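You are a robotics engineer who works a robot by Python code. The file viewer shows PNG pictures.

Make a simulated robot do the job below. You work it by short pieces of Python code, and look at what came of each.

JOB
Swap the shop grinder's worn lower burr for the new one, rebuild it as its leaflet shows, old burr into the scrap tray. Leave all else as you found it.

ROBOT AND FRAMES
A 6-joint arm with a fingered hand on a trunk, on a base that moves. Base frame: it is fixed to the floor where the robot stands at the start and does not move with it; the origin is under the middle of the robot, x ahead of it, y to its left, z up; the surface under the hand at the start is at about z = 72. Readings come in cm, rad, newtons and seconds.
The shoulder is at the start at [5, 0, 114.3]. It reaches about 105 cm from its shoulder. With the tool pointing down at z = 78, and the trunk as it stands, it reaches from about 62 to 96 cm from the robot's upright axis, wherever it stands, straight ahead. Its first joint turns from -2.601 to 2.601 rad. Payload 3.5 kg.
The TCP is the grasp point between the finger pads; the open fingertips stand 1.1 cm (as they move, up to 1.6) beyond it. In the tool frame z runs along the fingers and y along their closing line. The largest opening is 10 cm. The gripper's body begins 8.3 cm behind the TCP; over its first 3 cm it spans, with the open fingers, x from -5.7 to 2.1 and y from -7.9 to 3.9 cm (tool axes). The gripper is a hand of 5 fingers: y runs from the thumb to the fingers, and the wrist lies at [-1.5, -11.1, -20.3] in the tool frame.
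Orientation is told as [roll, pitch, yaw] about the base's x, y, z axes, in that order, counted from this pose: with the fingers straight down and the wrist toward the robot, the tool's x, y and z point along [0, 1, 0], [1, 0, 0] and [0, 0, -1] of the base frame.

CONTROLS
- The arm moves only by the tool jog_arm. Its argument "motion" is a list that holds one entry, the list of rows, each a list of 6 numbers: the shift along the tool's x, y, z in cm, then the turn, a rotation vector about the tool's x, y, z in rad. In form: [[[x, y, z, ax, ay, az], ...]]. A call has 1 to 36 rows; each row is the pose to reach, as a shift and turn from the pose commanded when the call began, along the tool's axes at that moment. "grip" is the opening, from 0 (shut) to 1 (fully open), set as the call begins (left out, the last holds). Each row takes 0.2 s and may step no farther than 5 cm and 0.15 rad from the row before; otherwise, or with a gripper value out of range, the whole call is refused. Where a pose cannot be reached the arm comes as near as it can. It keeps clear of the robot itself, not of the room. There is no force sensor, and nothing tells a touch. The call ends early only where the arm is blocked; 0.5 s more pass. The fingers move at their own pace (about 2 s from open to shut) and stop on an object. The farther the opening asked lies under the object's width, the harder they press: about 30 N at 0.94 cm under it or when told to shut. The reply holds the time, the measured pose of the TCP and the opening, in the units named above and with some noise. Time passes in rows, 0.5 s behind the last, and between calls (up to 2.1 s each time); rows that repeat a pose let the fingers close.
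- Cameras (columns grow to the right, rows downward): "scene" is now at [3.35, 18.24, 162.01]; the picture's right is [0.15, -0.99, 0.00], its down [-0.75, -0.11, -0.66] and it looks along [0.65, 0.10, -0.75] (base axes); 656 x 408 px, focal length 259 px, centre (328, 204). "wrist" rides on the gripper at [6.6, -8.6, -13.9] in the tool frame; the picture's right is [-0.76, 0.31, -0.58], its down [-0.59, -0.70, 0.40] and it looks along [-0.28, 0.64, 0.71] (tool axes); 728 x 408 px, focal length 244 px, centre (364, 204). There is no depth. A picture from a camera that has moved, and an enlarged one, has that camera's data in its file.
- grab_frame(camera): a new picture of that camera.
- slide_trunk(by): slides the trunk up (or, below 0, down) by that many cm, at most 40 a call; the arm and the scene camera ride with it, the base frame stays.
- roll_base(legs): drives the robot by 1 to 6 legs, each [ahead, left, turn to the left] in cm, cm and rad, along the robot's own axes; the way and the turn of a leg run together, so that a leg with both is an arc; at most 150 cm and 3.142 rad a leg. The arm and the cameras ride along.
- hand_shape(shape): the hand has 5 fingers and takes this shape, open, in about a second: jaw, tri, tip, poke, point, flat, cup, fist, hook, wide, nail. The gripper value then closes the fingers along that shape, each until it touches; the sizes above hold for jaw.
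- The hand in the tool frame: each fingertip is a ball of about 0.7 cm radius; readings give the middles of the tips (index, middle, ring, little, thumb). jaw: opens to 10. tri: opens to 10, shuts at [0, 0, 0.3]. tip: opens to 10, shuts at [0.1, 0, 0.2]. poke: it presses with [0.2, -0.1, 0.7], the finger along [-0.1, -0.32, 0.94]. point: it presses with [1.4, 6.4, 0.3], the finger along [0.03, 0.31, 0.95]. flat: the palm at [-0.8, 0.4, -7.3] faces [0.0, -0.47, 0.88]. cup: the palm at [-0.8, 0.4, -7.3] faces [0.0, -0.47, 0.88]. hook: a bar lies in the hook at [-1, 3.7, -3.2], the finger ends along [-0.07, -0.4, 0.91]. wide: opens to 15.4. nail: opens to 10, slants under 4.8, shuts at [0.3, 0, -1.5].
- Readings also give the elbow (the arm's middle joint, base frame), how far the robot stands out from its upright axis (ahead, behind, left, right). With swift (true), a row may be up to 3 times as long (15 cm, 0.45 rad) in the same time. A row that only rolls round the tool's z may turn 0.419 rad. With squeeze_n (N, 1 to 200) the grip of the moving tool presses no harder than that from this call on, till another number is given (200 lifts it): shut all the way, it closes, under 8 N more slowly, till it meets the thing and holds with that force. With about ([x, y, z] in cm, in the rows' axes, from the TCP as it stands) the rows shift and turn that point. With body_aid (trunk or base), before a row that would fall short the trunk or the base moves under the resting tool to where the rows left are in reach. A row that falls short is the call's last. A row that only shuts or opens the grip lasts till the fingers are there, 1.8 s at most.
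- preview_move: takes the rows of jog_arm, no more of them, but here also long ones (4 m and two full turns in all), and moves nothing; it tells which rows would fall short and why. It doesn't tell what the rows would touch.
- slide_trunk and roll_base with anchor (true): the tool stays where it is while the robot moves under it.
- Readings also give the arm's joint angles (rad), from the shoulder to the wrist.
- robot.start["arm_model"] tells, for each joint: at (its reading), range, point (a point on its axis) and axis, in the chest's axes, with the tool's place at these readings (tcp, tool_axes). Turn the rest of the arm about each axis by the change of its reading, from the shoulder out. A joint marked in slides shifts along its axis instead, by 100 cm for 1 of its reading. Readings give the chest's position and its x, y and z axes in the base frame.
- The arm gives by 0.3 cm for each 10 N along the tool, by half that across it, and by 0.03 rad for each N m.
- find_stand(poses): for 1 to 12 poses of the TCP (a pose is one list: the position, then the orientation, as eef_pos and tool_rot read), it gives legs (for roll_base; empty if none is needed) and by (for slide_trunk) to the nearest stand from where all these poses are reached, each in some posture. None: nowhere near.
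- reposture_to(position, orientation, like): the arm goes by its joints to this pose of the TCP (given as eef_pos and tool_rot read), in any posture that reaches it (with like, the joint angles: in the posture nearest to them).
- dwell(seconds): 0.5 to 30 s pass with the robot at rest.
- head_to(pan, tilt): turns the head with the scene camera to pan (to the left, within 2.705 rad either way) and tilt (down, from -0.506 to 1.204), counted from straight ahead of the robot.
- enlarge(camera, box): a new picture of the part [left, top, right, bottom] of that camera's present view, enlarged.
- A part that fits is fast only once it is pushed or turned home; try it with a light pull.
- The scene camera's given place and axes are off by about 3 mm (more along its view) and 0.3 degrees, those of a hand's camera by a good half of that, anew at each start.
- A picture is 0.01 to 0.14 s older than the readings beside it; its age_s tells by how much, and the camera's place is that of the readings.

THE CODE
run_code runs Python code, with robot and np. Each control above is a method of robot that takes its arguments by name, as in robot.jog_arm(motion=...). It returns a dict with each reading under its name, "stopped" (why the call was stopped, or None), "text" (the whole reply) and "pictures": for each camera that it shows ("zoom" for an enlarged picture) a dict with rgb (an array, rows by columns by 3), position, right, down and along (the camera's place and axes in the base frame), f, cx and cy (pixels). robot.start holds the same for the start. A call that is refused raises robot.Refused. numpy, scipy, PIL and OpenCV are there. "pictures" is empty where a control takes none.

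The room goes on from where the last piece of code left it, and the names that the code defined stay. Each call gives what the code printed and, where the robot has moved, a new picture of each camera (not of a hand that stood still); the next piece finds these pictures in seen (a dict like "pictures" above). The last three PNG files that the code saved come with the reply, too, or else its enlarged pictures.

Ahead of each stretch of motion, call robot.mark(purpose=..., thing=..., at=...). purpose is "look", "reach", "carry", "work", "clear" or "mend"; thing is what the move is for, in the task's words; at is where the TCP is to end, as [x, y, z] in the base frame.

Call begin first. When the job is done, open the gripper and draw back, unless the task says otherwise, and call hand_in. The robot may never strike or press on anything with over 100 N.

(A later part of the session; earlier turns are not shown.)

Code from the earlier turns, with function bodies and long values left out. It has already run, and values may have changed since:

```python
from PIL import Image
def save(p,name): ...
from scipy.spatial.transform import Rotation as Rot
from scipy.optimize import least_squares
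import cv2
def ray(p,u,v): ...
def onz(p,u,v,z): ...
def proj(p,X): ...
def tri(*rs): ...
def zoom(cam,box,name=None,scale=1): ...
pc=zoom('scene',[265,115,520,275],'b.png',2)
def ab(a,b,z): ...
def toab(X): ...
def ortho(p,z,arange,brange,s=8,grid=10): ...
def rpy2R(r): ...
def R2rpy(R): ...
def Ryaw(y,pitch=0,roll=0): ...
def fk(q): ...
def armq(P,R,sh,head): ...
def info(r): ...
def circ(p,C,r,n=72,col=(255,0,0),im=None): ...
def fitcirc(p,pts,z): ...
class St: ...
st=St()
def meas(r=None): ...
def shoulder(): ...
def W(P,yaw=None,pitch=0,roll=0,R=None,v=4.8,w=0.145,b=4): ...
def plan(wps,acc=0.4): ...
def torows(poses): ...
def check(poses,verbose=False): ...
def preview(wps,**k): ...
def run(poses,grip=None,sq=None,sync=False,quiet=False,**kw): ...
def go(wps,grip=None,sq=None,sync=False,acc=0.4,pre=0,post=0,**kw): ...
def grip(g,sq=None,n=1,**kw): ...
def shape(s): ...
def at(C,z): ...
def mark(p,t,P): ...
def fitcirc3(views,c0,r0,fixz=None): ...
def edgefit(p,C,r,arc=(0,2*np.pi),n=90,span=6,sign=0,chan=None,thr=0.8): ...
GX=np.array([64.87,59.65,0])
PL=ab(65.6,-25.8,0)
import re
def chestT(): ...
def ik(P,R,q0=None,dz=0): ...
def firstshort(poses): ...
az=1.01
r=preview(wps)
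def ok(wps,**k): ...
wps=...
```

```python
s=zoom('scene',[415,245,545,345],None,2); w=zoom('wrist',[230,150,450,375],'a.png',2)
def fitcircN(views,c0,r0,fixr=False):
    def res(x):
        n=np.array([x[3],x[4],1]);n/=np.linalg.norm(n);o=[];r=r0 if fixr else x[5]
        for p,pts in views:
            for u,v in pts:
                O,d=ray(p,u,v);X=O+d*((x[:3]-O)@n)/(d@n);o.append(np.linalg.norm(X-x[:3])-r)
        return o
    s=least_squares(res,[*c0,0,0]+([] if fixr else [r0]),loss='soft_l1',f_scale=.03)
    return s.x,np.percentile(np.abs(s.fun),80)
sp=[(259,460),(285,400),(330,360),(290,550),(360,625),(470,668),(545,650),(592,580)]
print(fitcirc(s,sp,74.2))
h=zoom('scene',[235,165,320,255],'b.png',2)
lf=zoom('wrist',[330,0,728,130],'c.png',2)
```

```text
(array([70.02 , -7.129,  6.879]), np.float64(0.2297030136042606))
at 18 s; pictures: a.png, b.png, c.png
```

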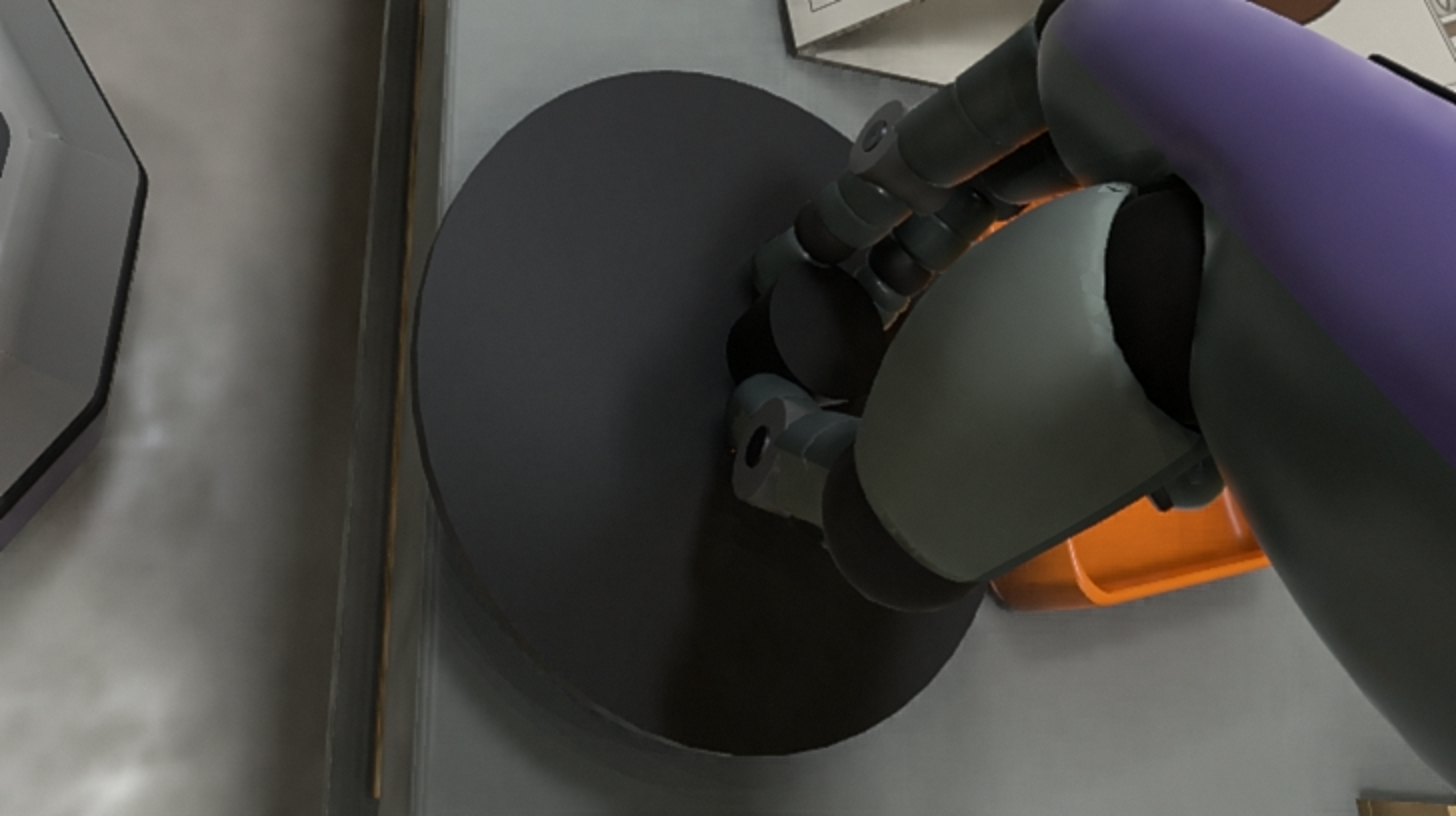

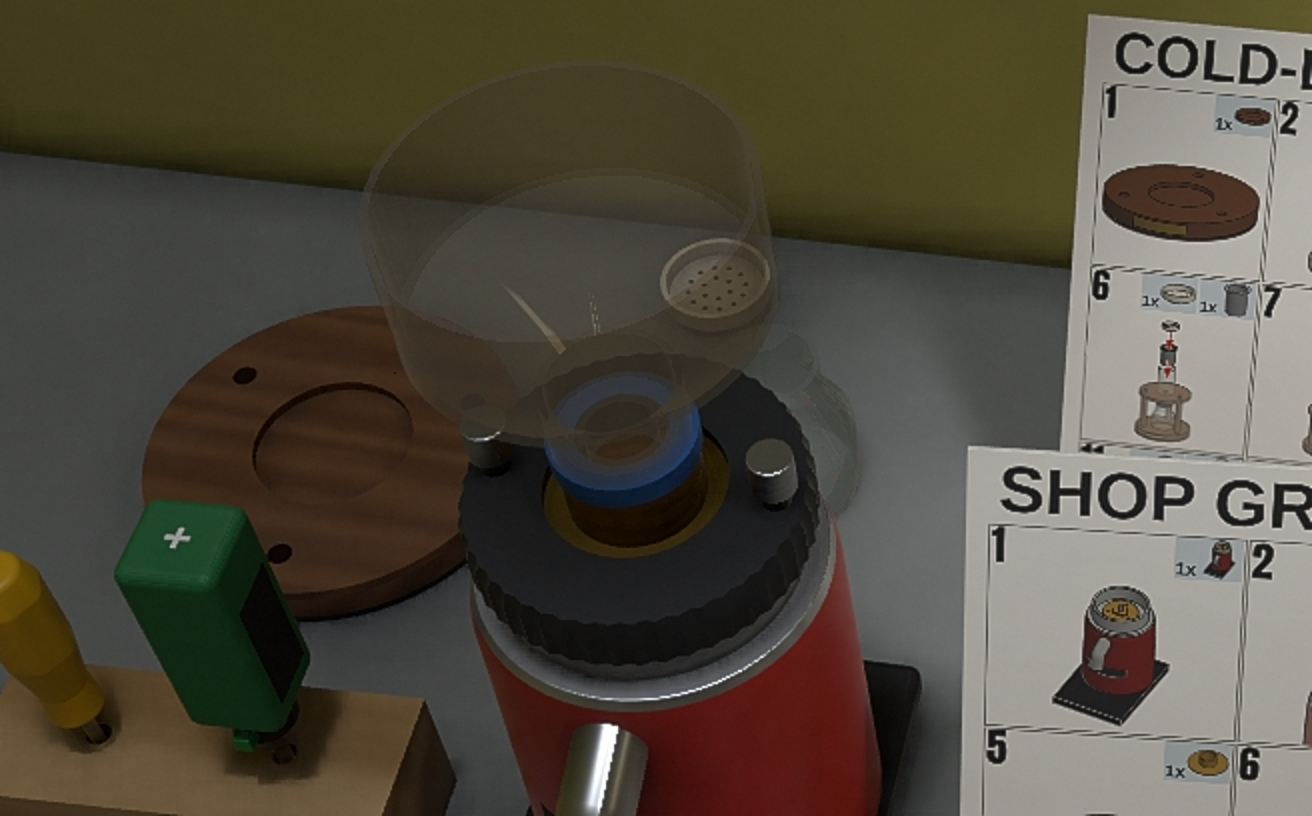

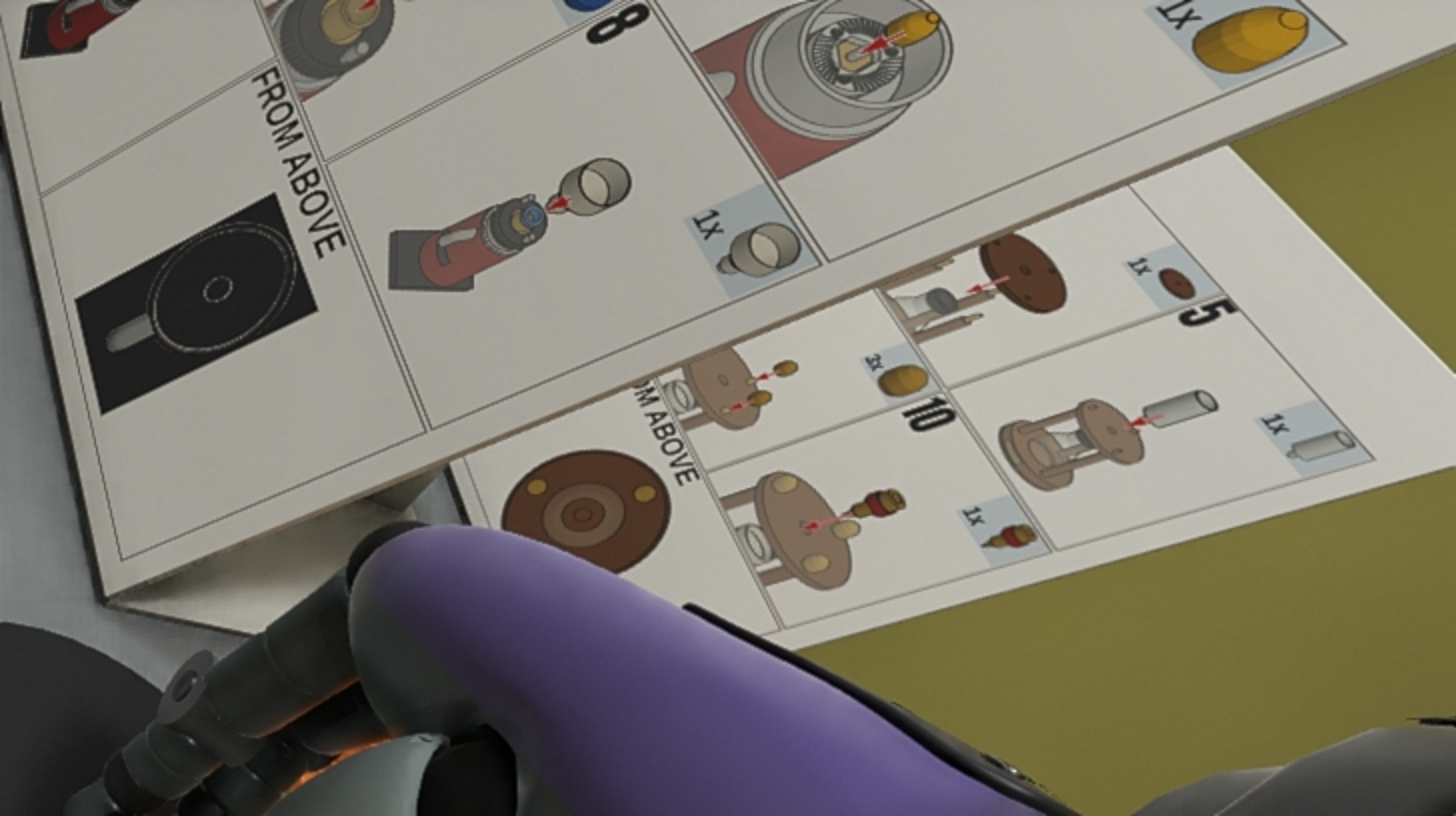

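```python
print(toab(tri(ray(s,473,131),ray(pc,742,410))[0]), toab(tri(ray(s,508,322),ray(pc,790,505))[0]))
print('rim',toab(onz(s,330,341,74.6)),'bottom',toab(onz(s,280,357,72)), 'table edge',toab(onz(s,100,612,72)),toab(onz(s,560,687,72)))
print('leaf corner',toab(tri(ray(s,178,413),ray(w,795,57))[0]),'board corner',toab(tri(ray(s,861,221),ray(w,1358,800))[0]))
wp=[(660,70),(520,125),(430,265),(417,380),(470,560),(600,705),(760,755),(900,705),(980,595),(800,115)]
print(fitcircN([(s,sp),(w,wp)],at(PL,74.2),6.87,True))
```

```text
[ 84.852 -30.666  74.002] [ 77.223 -33.274  69.221]
rim [ 72.289 -22.172  74.6  ] bottom [ 72.408 -20.728  72.   ] table edge [ 59.424 -11.69   72.   ] [ 59.308 -30.874  72.   ]
leaf corner [ 68.717 -15.617  72.471] board corner [ 76.255 -38.47   80.921]
(array([69.691, -6.956, 74.514,  0.055,  0.041]), np.float64(0.14155654950260796))
at 18 s; pictures: none, as the robot has not moved
```

```python
PL=ab(64.9,-25.8,0)
go([W(at(PL,75.3),v=1,b=.4),W(at(PL,74.3),v=0.6)])
print(st.last['fingertips'])
w=zoom('wrist',[230,150,450,375],'a.png',2)
```

```text
t 19.4 n 3 stop None pos [69.3  -7.37 74.24] rpy [0.003, -0.009, 1.302] gap 2.2 err [-0.132  0.171 -0.06 ] [0.009 0.    0.002]
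[[0.84, 1.8, 0.39], [-1.01, 1.83, 0.31], [-2.22, -2.02, -5.45], [-3.26, -1.61, -6.34], [0.13, -1.25, 0.09]]
at 19 s; pictures: scene, wrist, a.png
```

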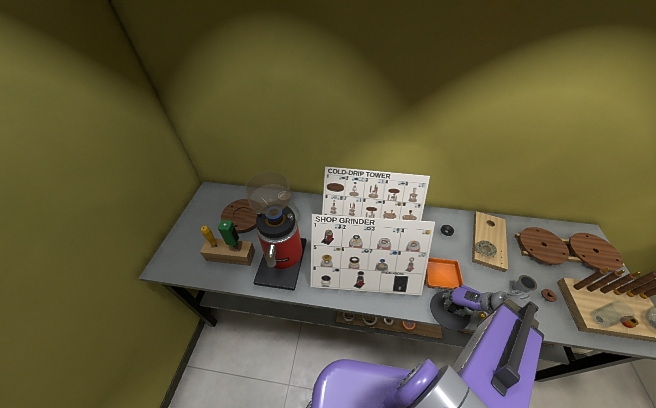

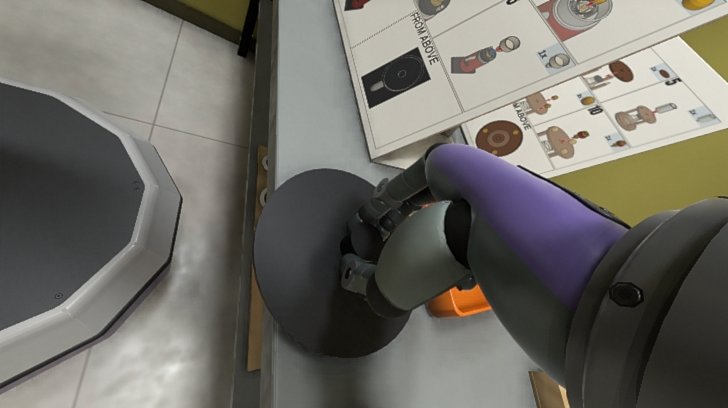

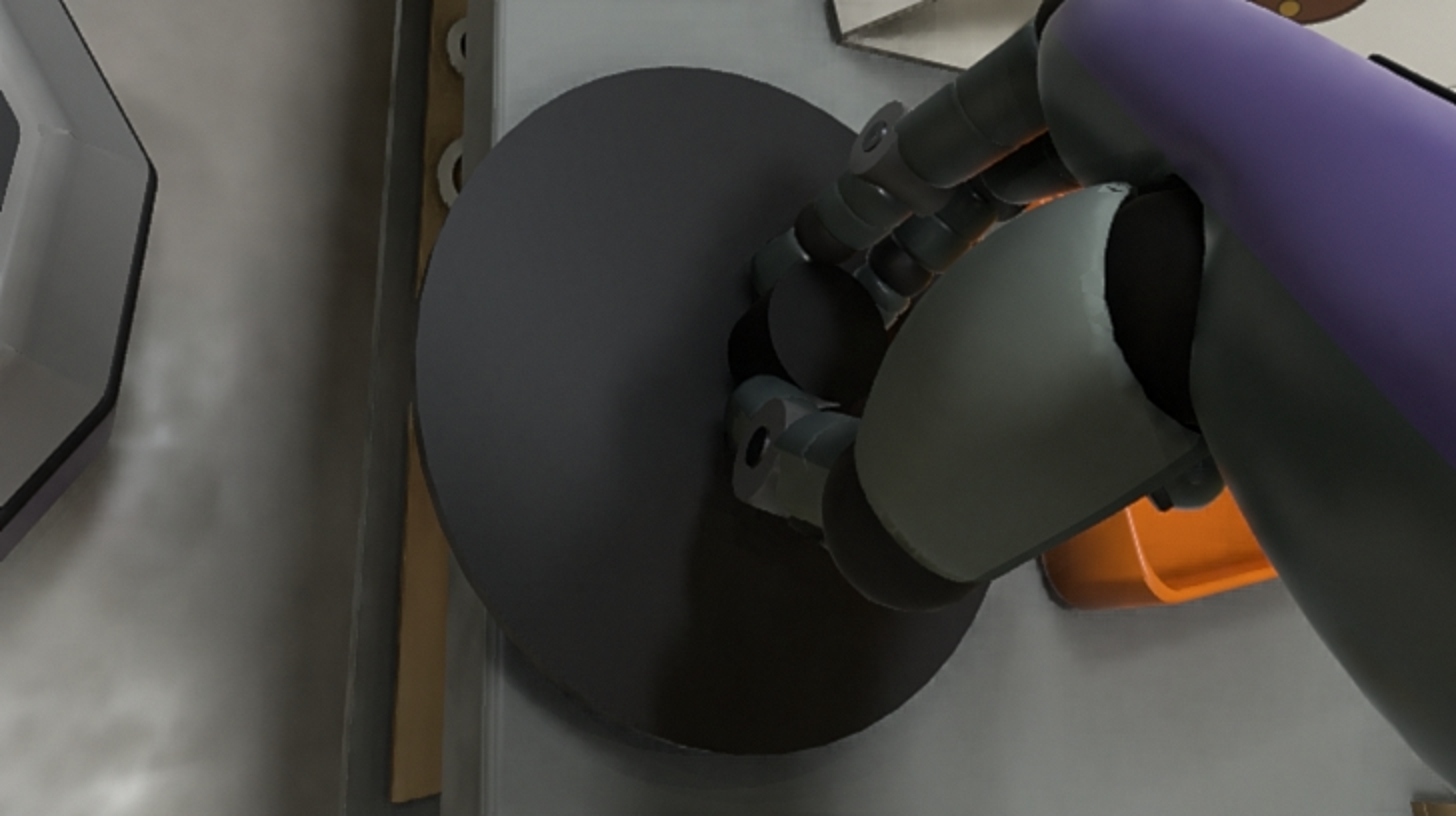

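```python
LID_PLACE=meas()
mark('clear','hopper lid',at(PL,80))
grip(0.5)
mark('reach','hopper',at(GX,110))
YH=1.01+0.25
wps=[W(at(PL,79),1.3,v=3,b=3),W(ab(68,-26,88),1.3,b=8),W(ab(80,-27,104),0.9,b=12),W(ab(86,2,113),1.05,b=15),W(ab(81,28,118),1.2,b=8),W(at(GX,117.5),YH)]
if ok(wps):
    go(wps)
    shape('wide')
    w=zoom('wrist',[190,120,470,400],'a.png',2); s=zoom('scene',[205,115,335,235],'b.png',2)
    sl=zoom('scene',[415,265,495,335],'c.png',2)
```

```text
t 22.8 n 1 stop None pos [69.26 -7.39 74.26] rpy [0.004, -0.003, 1.302] gap 4.85 err [-0.172  0.151 -0.04 ] [0.004 0.003 0.002]
t 28.8 n 24 stop None pos [ 64.82  59.68 117.36] rpy [0.003, -0.003, 1.26] gap 5.01 err [-0.05  0.03 -0.14] [0.004 0.002 0.   ]
t 29.7 wide 14.31 [[0.61, 8.18, -1.87], [-1.14, 8.16, -1.45], [-2.75, 7.52, -1.32], [-4.69, 6.54, -3.09], [-0.12, -8.31, -1.2]] [64.83, 59.68, 117.36]
at 30 s; pictures: scene, wrist, a.png, b.png, c.png
```

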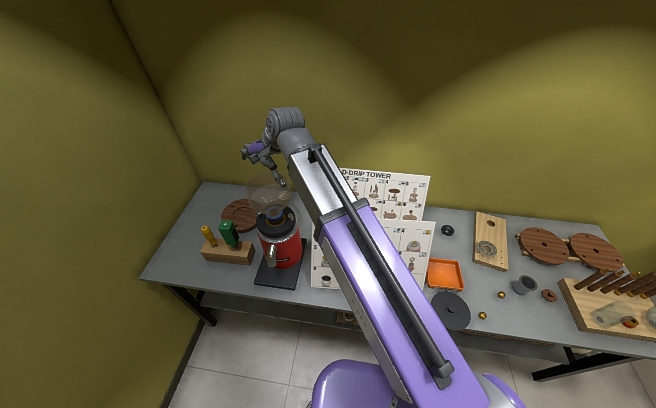

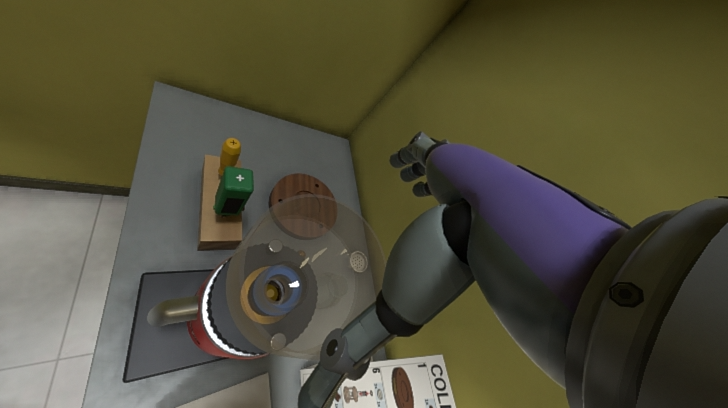

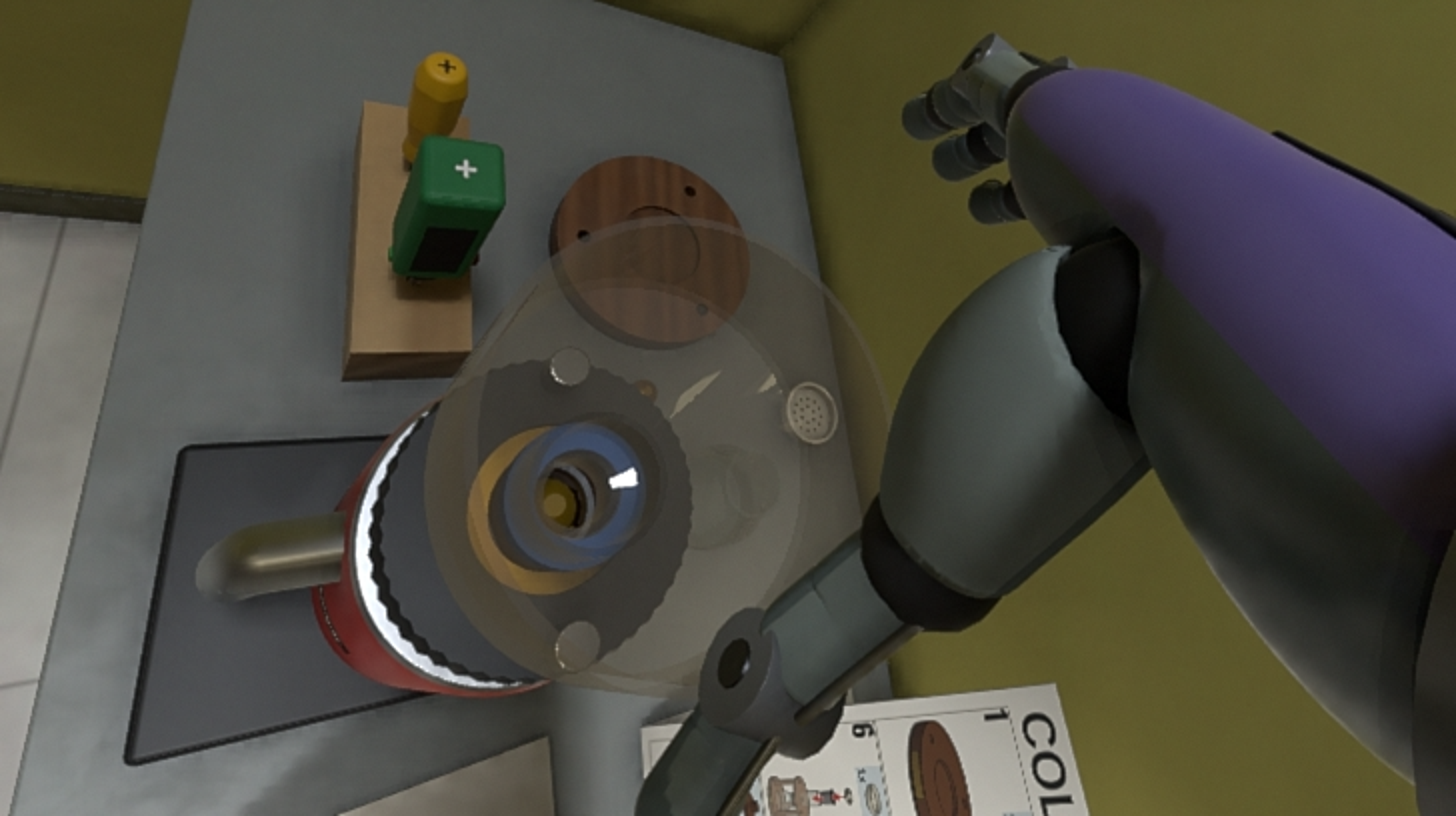

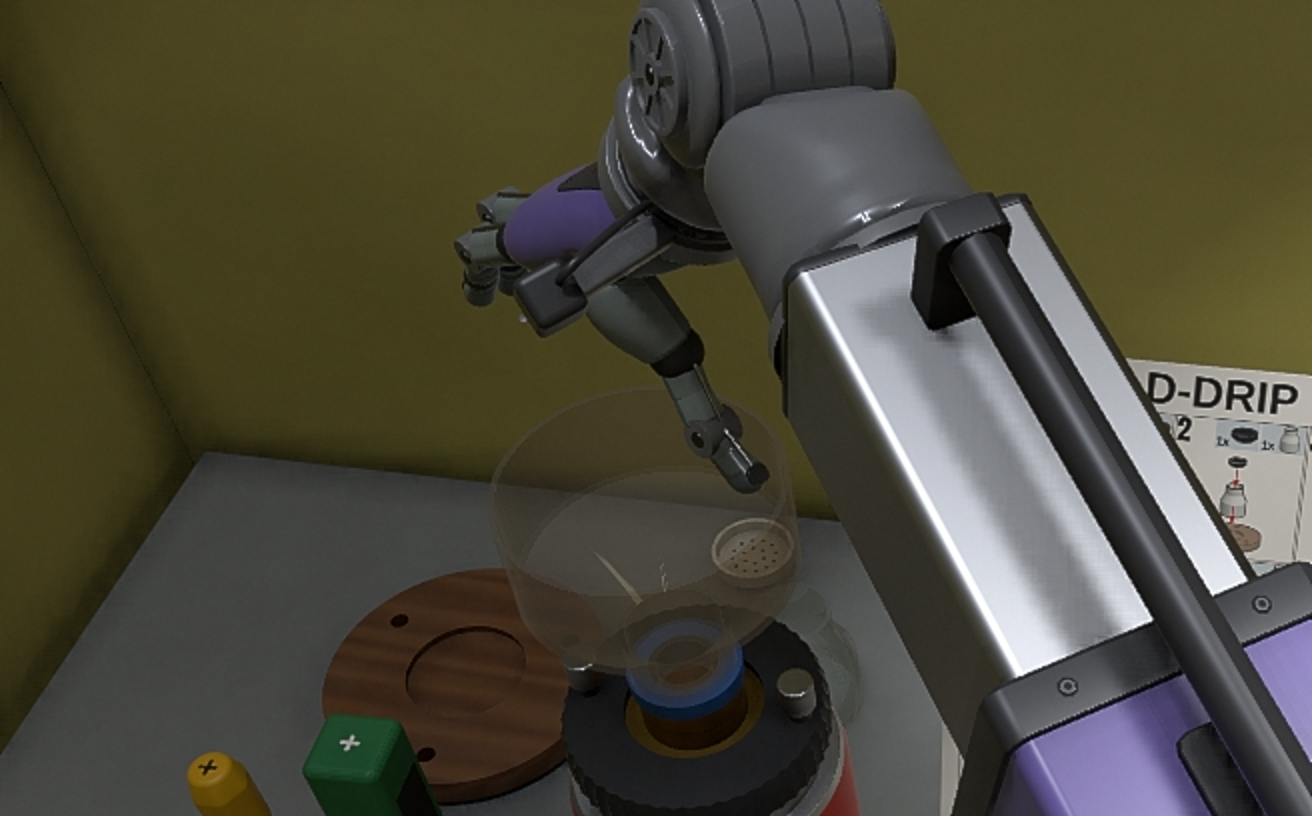

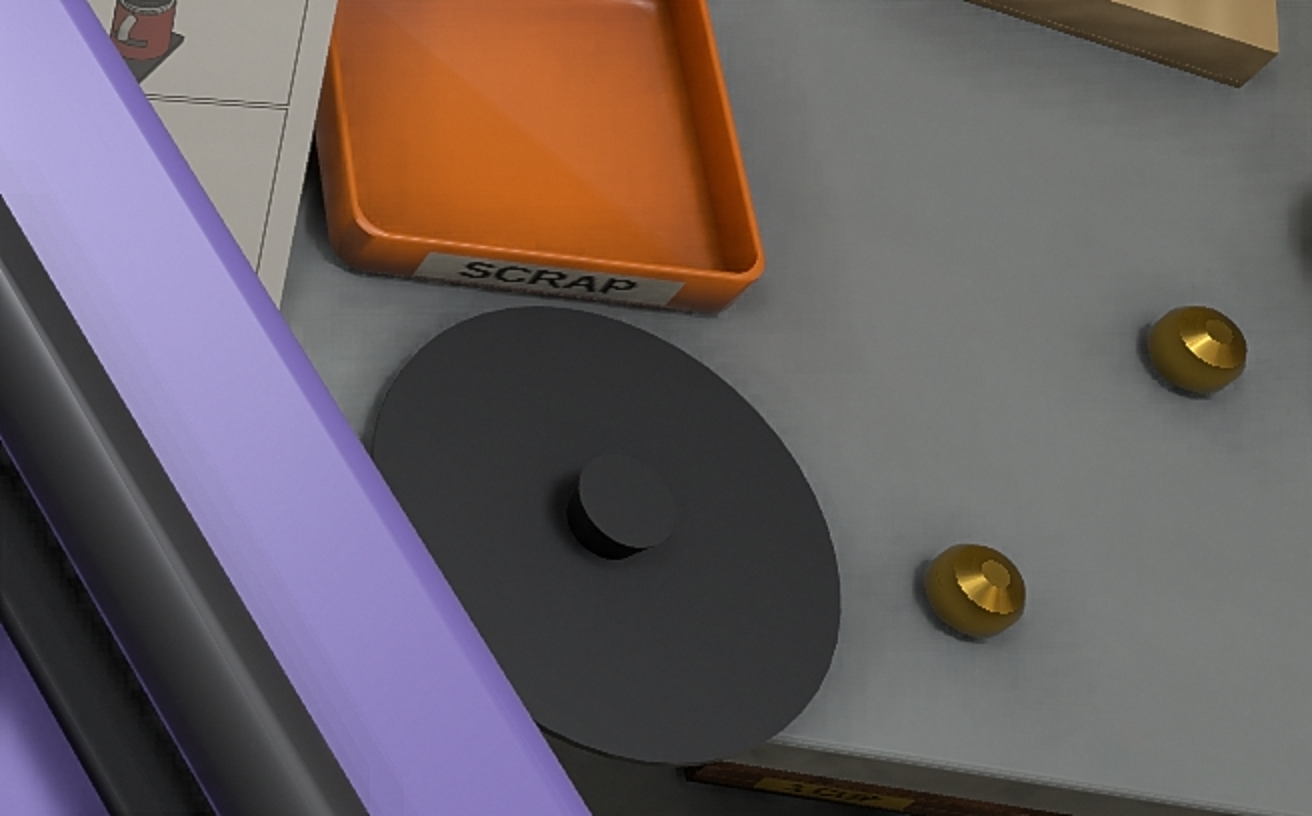

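```python
def overlay(p,circles,name,pts=()):
    im=p['rgb'].copy()
    cols=[(255,0,0),(0,255,0),(0,200,255),(255,255,0),(255,0,255),(255,128,0)]
    for i,(C,r) in enumerate(circles): circ(p,C,r,n=int(24+r*8),col=cols[i%6],im=im)
    for X in pts:
        u,v=proj(p,X);cv2.drawMarker(im,(int(u),int(v)),(255,255,255),cv2.MARKER_CROSS,12,1)
    Image.fromarray(im).save(name)
rim_w=[(680,216),(780,240),(855,330),(890,415),(590,240),(520,305)]
rim_s=[(492,510),(520,447),(580,403),(650,388),(740,410)]
print('rim',fitcirc3([(w,rim_w),(s,rim_s)],at(GX,112.4),6.7))
print('pegL',tri(ray(w,571,366),ray(s,580,655)),'pegR',tri(ray(w,578,645),ray(s,795,686)))
print('green',tri(ray(w,466,169),ray(s,349,743)),'yel',tri(ray(w,447,66),ray(s,208,768)))
wz=zoom('wrist',[195,225,345,365],None,2); sz=zoom('scene',[245,190,310,255],None,2)
cs=[(at(GX,112.4),6.6),(at(GX,106.4),6.6),(at(GX,99.4),2.7),(at(GX,95.5),7.0),(at(GX,95.5),3.2)]
overlay(wz,cs,'a.png');overlay(sz,cs,'b.png')
```

```text
rim (array([ 65.936,  60.907,   7.019, 110.459]), np.float64(0.45129129749348884))
pegL (array([63.547, 65.319, 98.857]), [0.08110296165164185, 0.08110296165165691]) pegR (array([66.616, 54.379, 98.528]), [0.05374538543921913, 0.05374538543921414])
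green (array([56.524, 76.181, 94.033]), [0.14767913136847208, 0.1476791313684779]) yel (array([53.449, 84.274, 91.186]), [0.23712667426021222, 0.2371266742601899])
at 30 s; pictures: a.png, b.png
```

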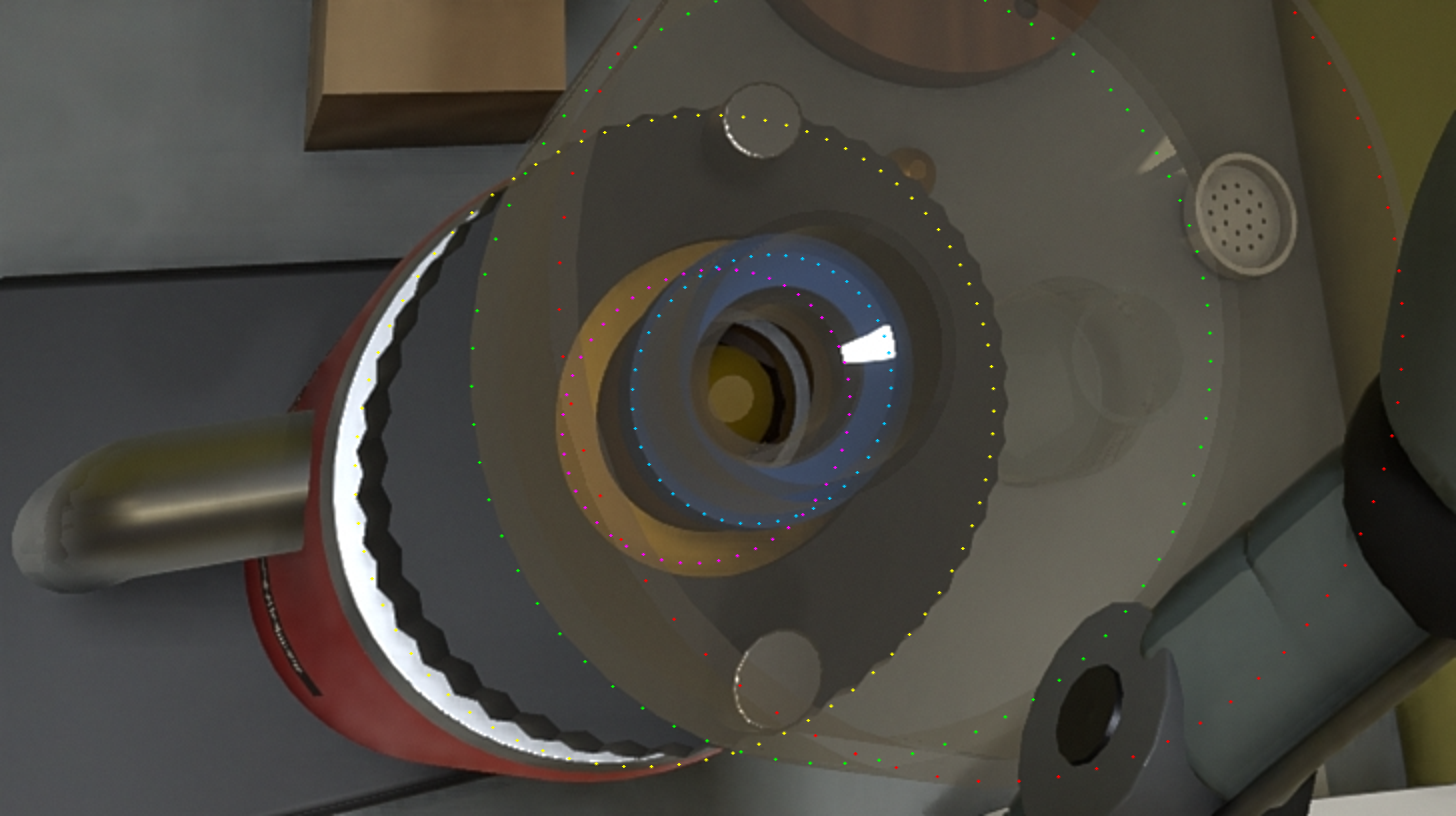

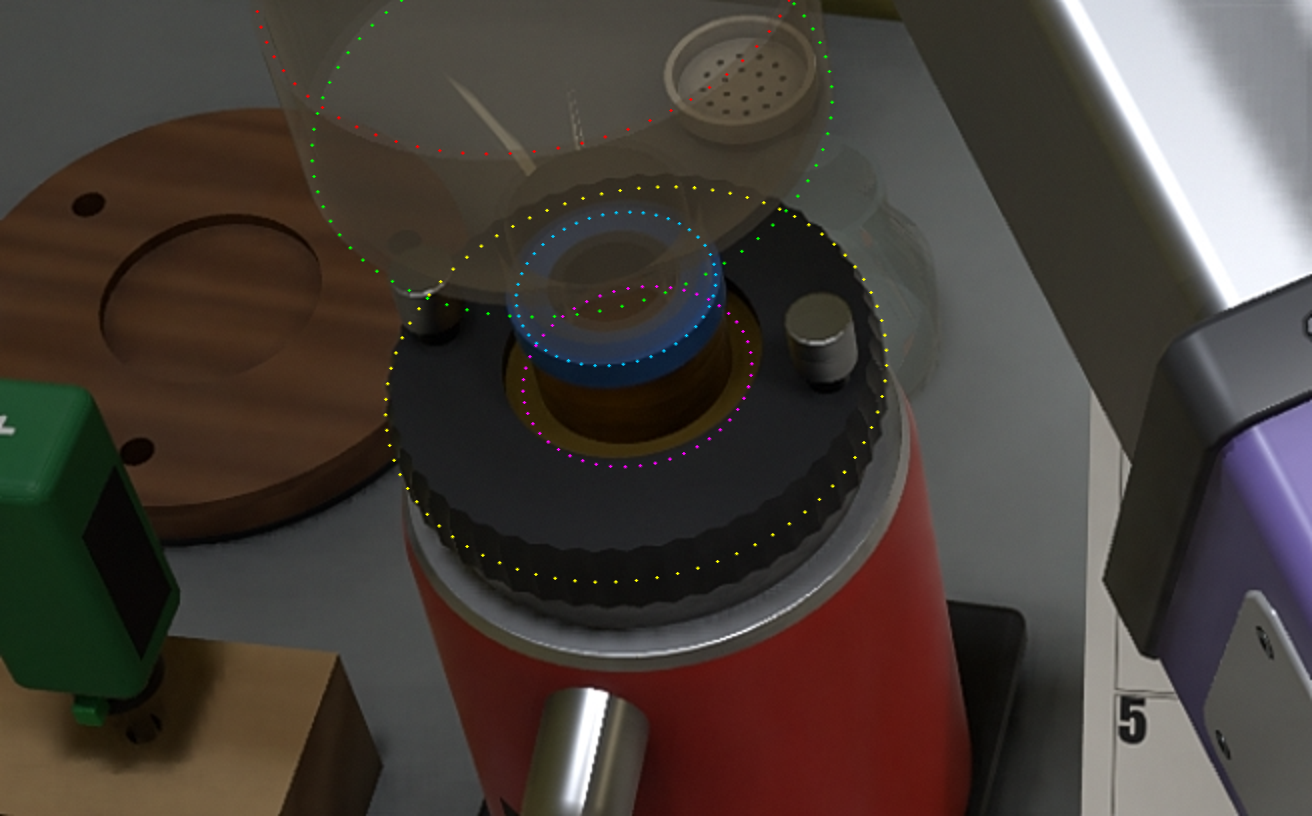

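```python
P,R=meas()
def tl(X): return R.T@(X-P)
for nm,a,b in [('IPcap',(735,663),(698,438)),('MCP',(925,565),(678,353)),('idx PIP cap',(977,54),(461,247))]:
    X,e=tri(ray(w,*a),ray(s,*b));print(nm,tl(X),e)
print(st.last['fingertips'])
print(robot.grab_frame(camera='wrist')['text'])
```

```text
IPcap [ 0.654 -6.494 -2.488] [0.03542010021273193, 0.03542010021274961]
MCP [-0.352 -4.711 -5.259] [0.045021117139562535, 0.045021117139558475]
idx PIP cap [ 1.798  6.379 -5.85 ] [0.018277581154946966, 0.01827758115489836]
[[0.61, 8.18, -1.87], [-1.14, 8.16, -1.45], [-2.75, 7.52, -1.32], [-4.69, 6.54, -3.09], [-0.12, -8.31, -1.2]]
taken
at 30 s; pictures: none, as the robot has not moved
```

```python
def uy(y): return np.array([np.cos(y),np.sin(y),0])
HP=GX-6.6*uy(YH)
mark('reach','hopper',at(HP,110.4))
shape('tri')
wps=[W(at(HP,116),YH,b=3),W(at(HP,110.4),YH,v=2.5)]
if ok(wps):
    go(wps,grip=0.45)
    grip(0,sq=200,n=2)
    print(st.last['fingertips'])
    HG=meas()
    w=zoom('wrist',[190,100,470,380],'a.png',2)
    mark('carry','hopper',ab(102,-46,87))
    go(W(at(HP,111.0),YH,v=0.3))
    print(st.last['fingertips'])
    s=zoom('scene',[235,165,320,255],'b.png',2)
```

```text
t 30.7 tri 9.96 [[0.84, 5.94, -0.12], [-0.91, 6.11, 0.19], [-2.55, -1.29, -3.3], [-3.52, -1.16, -3.9], [0.19, -5.89, 0.31]] [64.82, 59.67, 117.36]
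t 32.5 n 6 stop None pos [ 62.78  53.51 110.44] rpy [0.003, -0.003, 1.26] gap 4.66 err [-0.072  0.144  0.04 ] [0.004 0.002 0.   ]
t 34.8 n 2 stop None pos [ 62.76  53.5  110.45] rpy [0.003, -0.003, 1.26] gap 0.01 err [-0.092  0.134  0.05 ] [0.004 0.002 0.   ]
[[0.89, 0.58, 0.21], [-1.03, 0.57, 0.4], [-2.33, -1.68, -4.21], [-3.31, -1.61, -5.01], [0.03, -0.61, 0.15]]
t 35.8 n 3 stop None pos [ 62.76  53.51 111.  ] rpy [0.003, -0.003, 1.26] gap 0.01 err [-0.092  0.144  0.   ] [0.004 0.002 0.   ]
[[0.82, 0.46, 0.14], [-0.93, 0.37, 0.35], [-2.23, -2.02, -5.19], [-3.28, -1.83, -5.98], [0.03, -0.61, 0.15]]
at 36 s; pictures: scene, wrist, a.png, b.png
```

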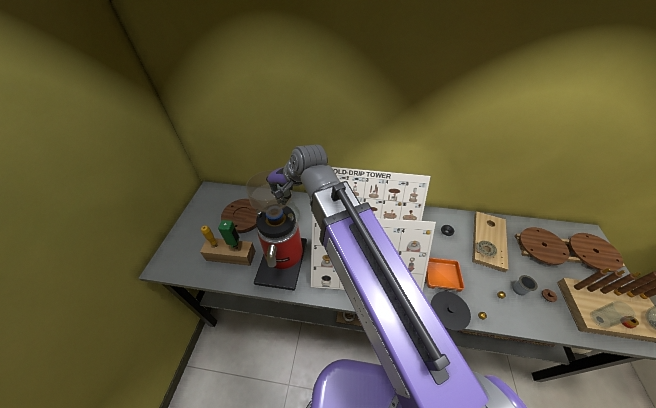

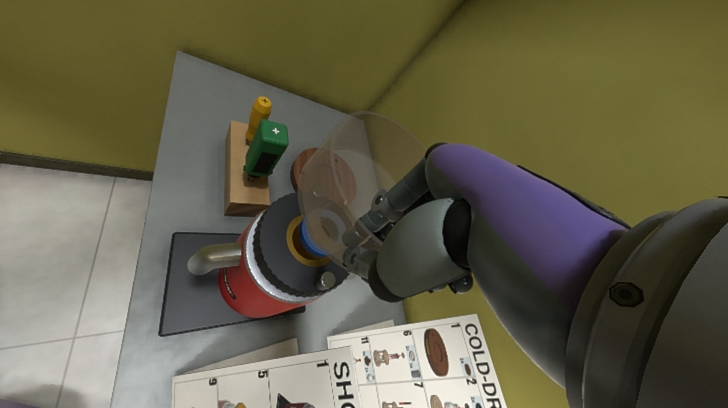

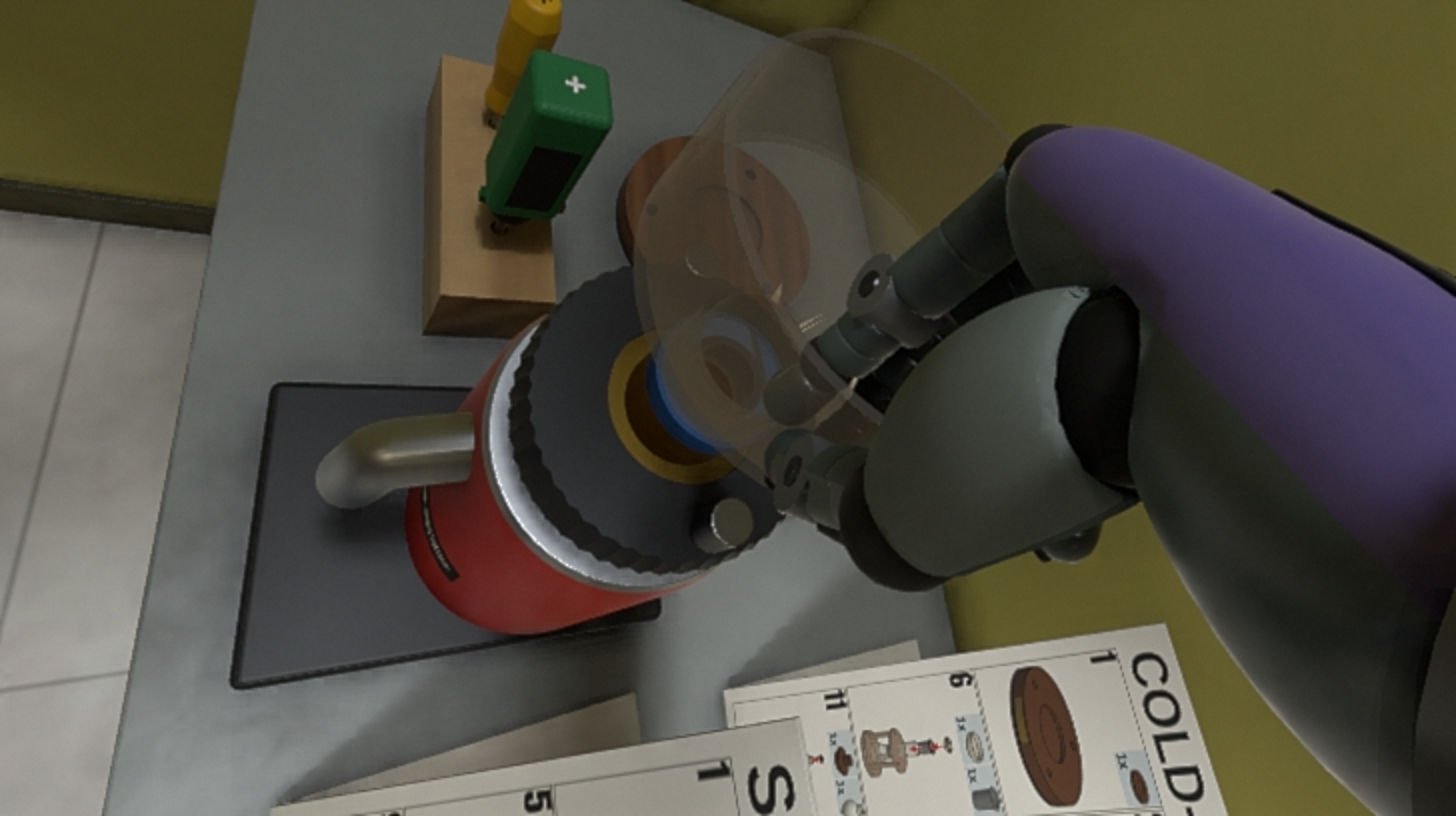

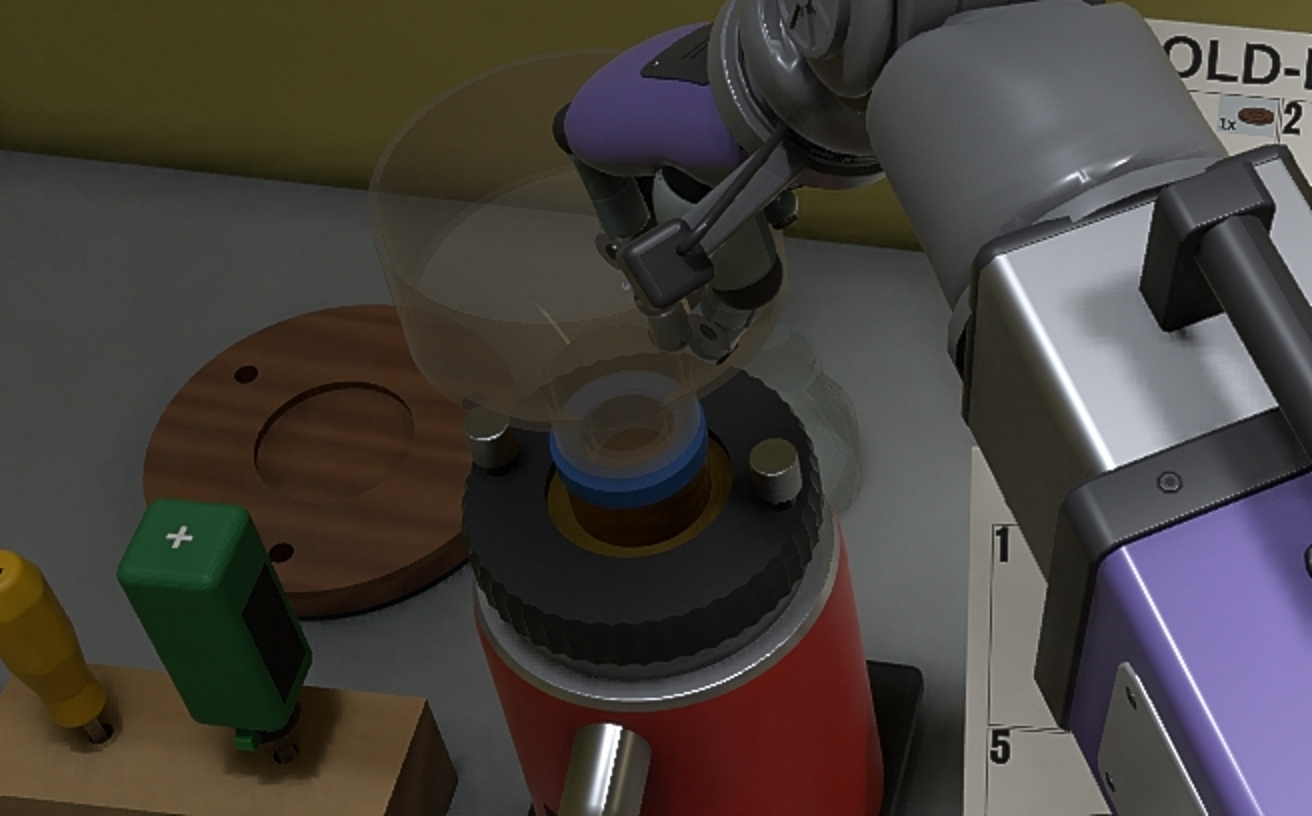

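```python
go(W(at(HP,115.5),YH,v=1.2))
print(st.last['fingertips'])
w=zoom('wrist',[190,100,470,380],'a.png',2)
s=zoom('scene',[235,160,320,250],'b.png',2)
```

```text
t 37.2 n 5 stop None pos [ 62.7   53.33 115.5 ] rpy [0.002, 0.0, 1.258] gap 0.01 err [-0.152 -0.036  0.   ] [ 0.001  0.002 -0.002]
[[0.85, 0.6, 0.21], [-0.93, 0.37, 0.35], [-2.26, -2.12, -5.51], [-3.22, -1.7, -6.28], [0.03, -0.61, 0.15]]
at 37 s; pictures: scene, wrist, a.png, b.png
```

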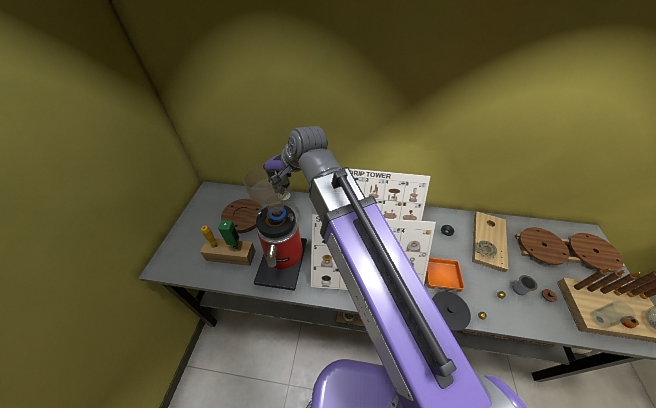

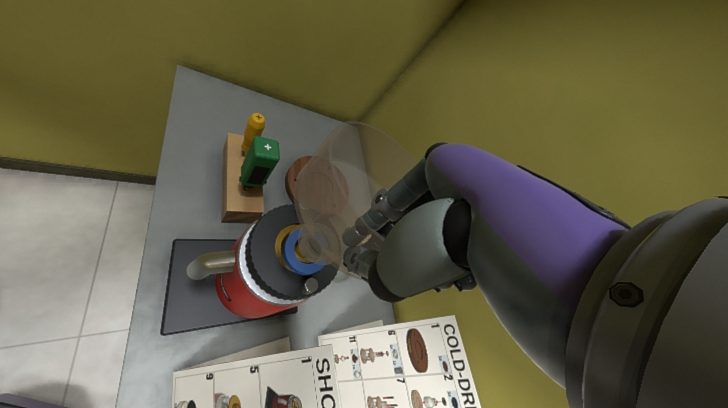

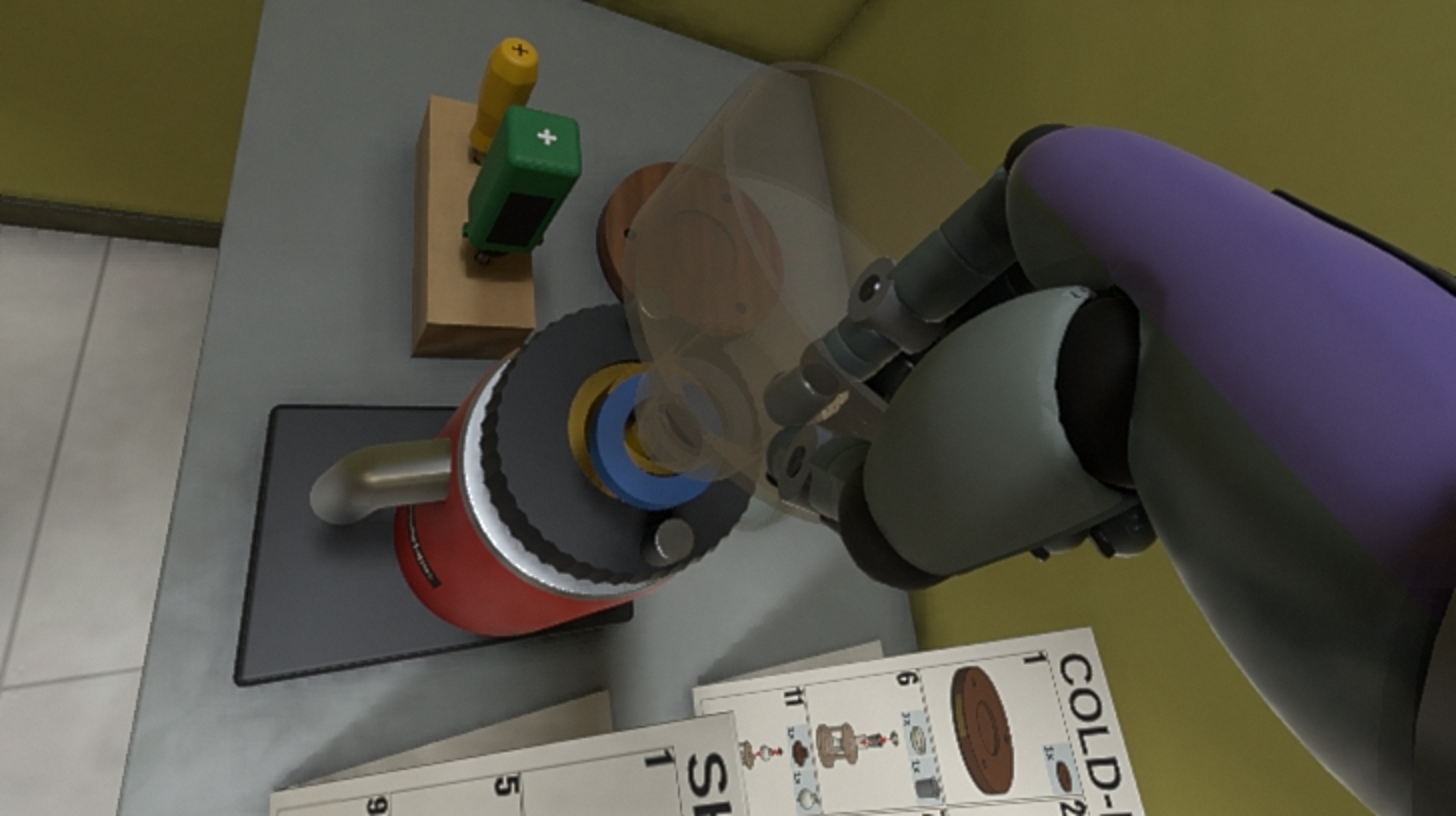

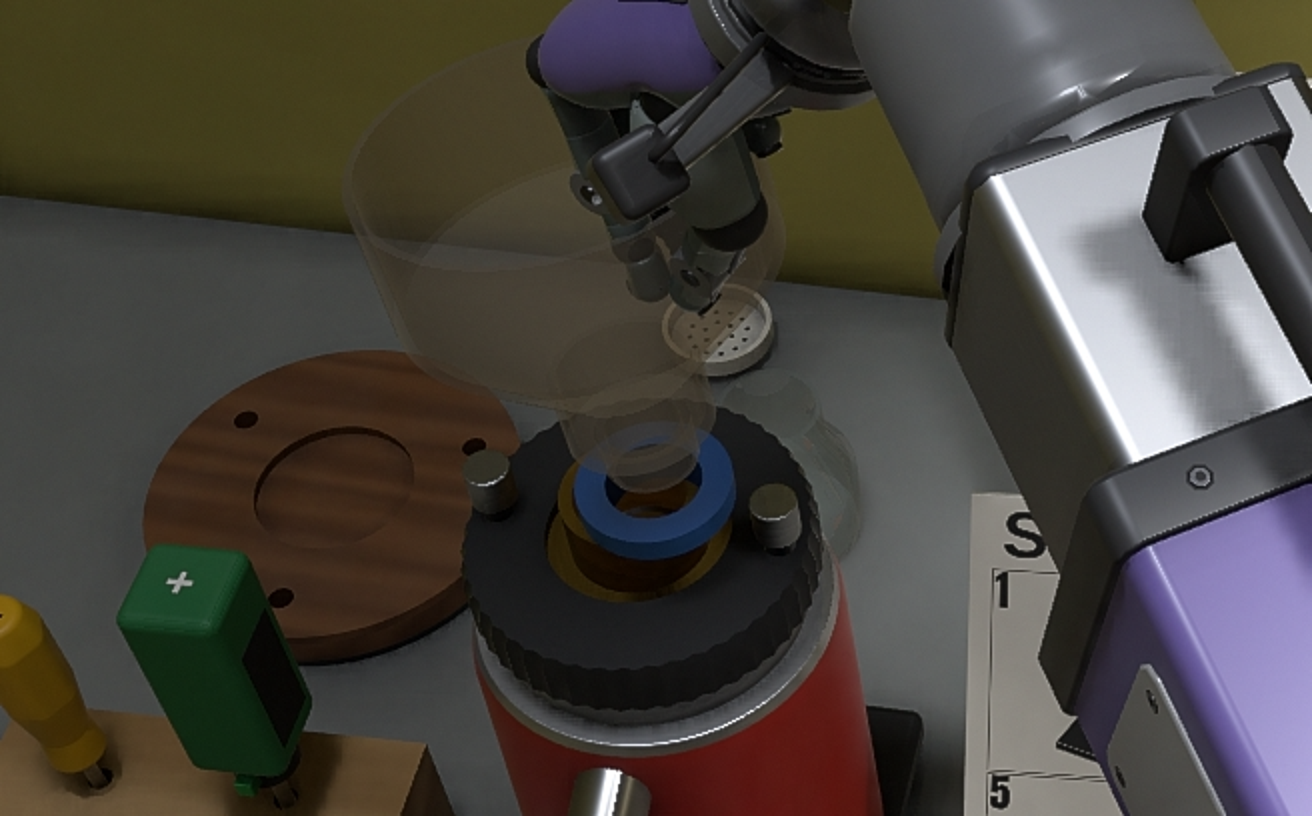

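```python
def enh(p,name=None,lo=1,hi=97,gam=0.8):
    q=dict(p);a=p['rgb'].astype(np.float32);l,h=np.percentile(a,lo),np.percentile(a,hi)
    q['rgb']=(np.clip((a-l)/(h-l),0,1)**gam*255).astype(np.uint8)
    if name: save(q,name)
    return q
w=enh(zoom('wrist',[280,110,430,285],None,2),'a.png')
s=enh(zoom('scene',[238,160,302,224],None,2),'b.png',hi=90)
enh(h,'c.png',hi=85);
```

```text
at 37 s; pictures: a.png, b.png, c.png
```

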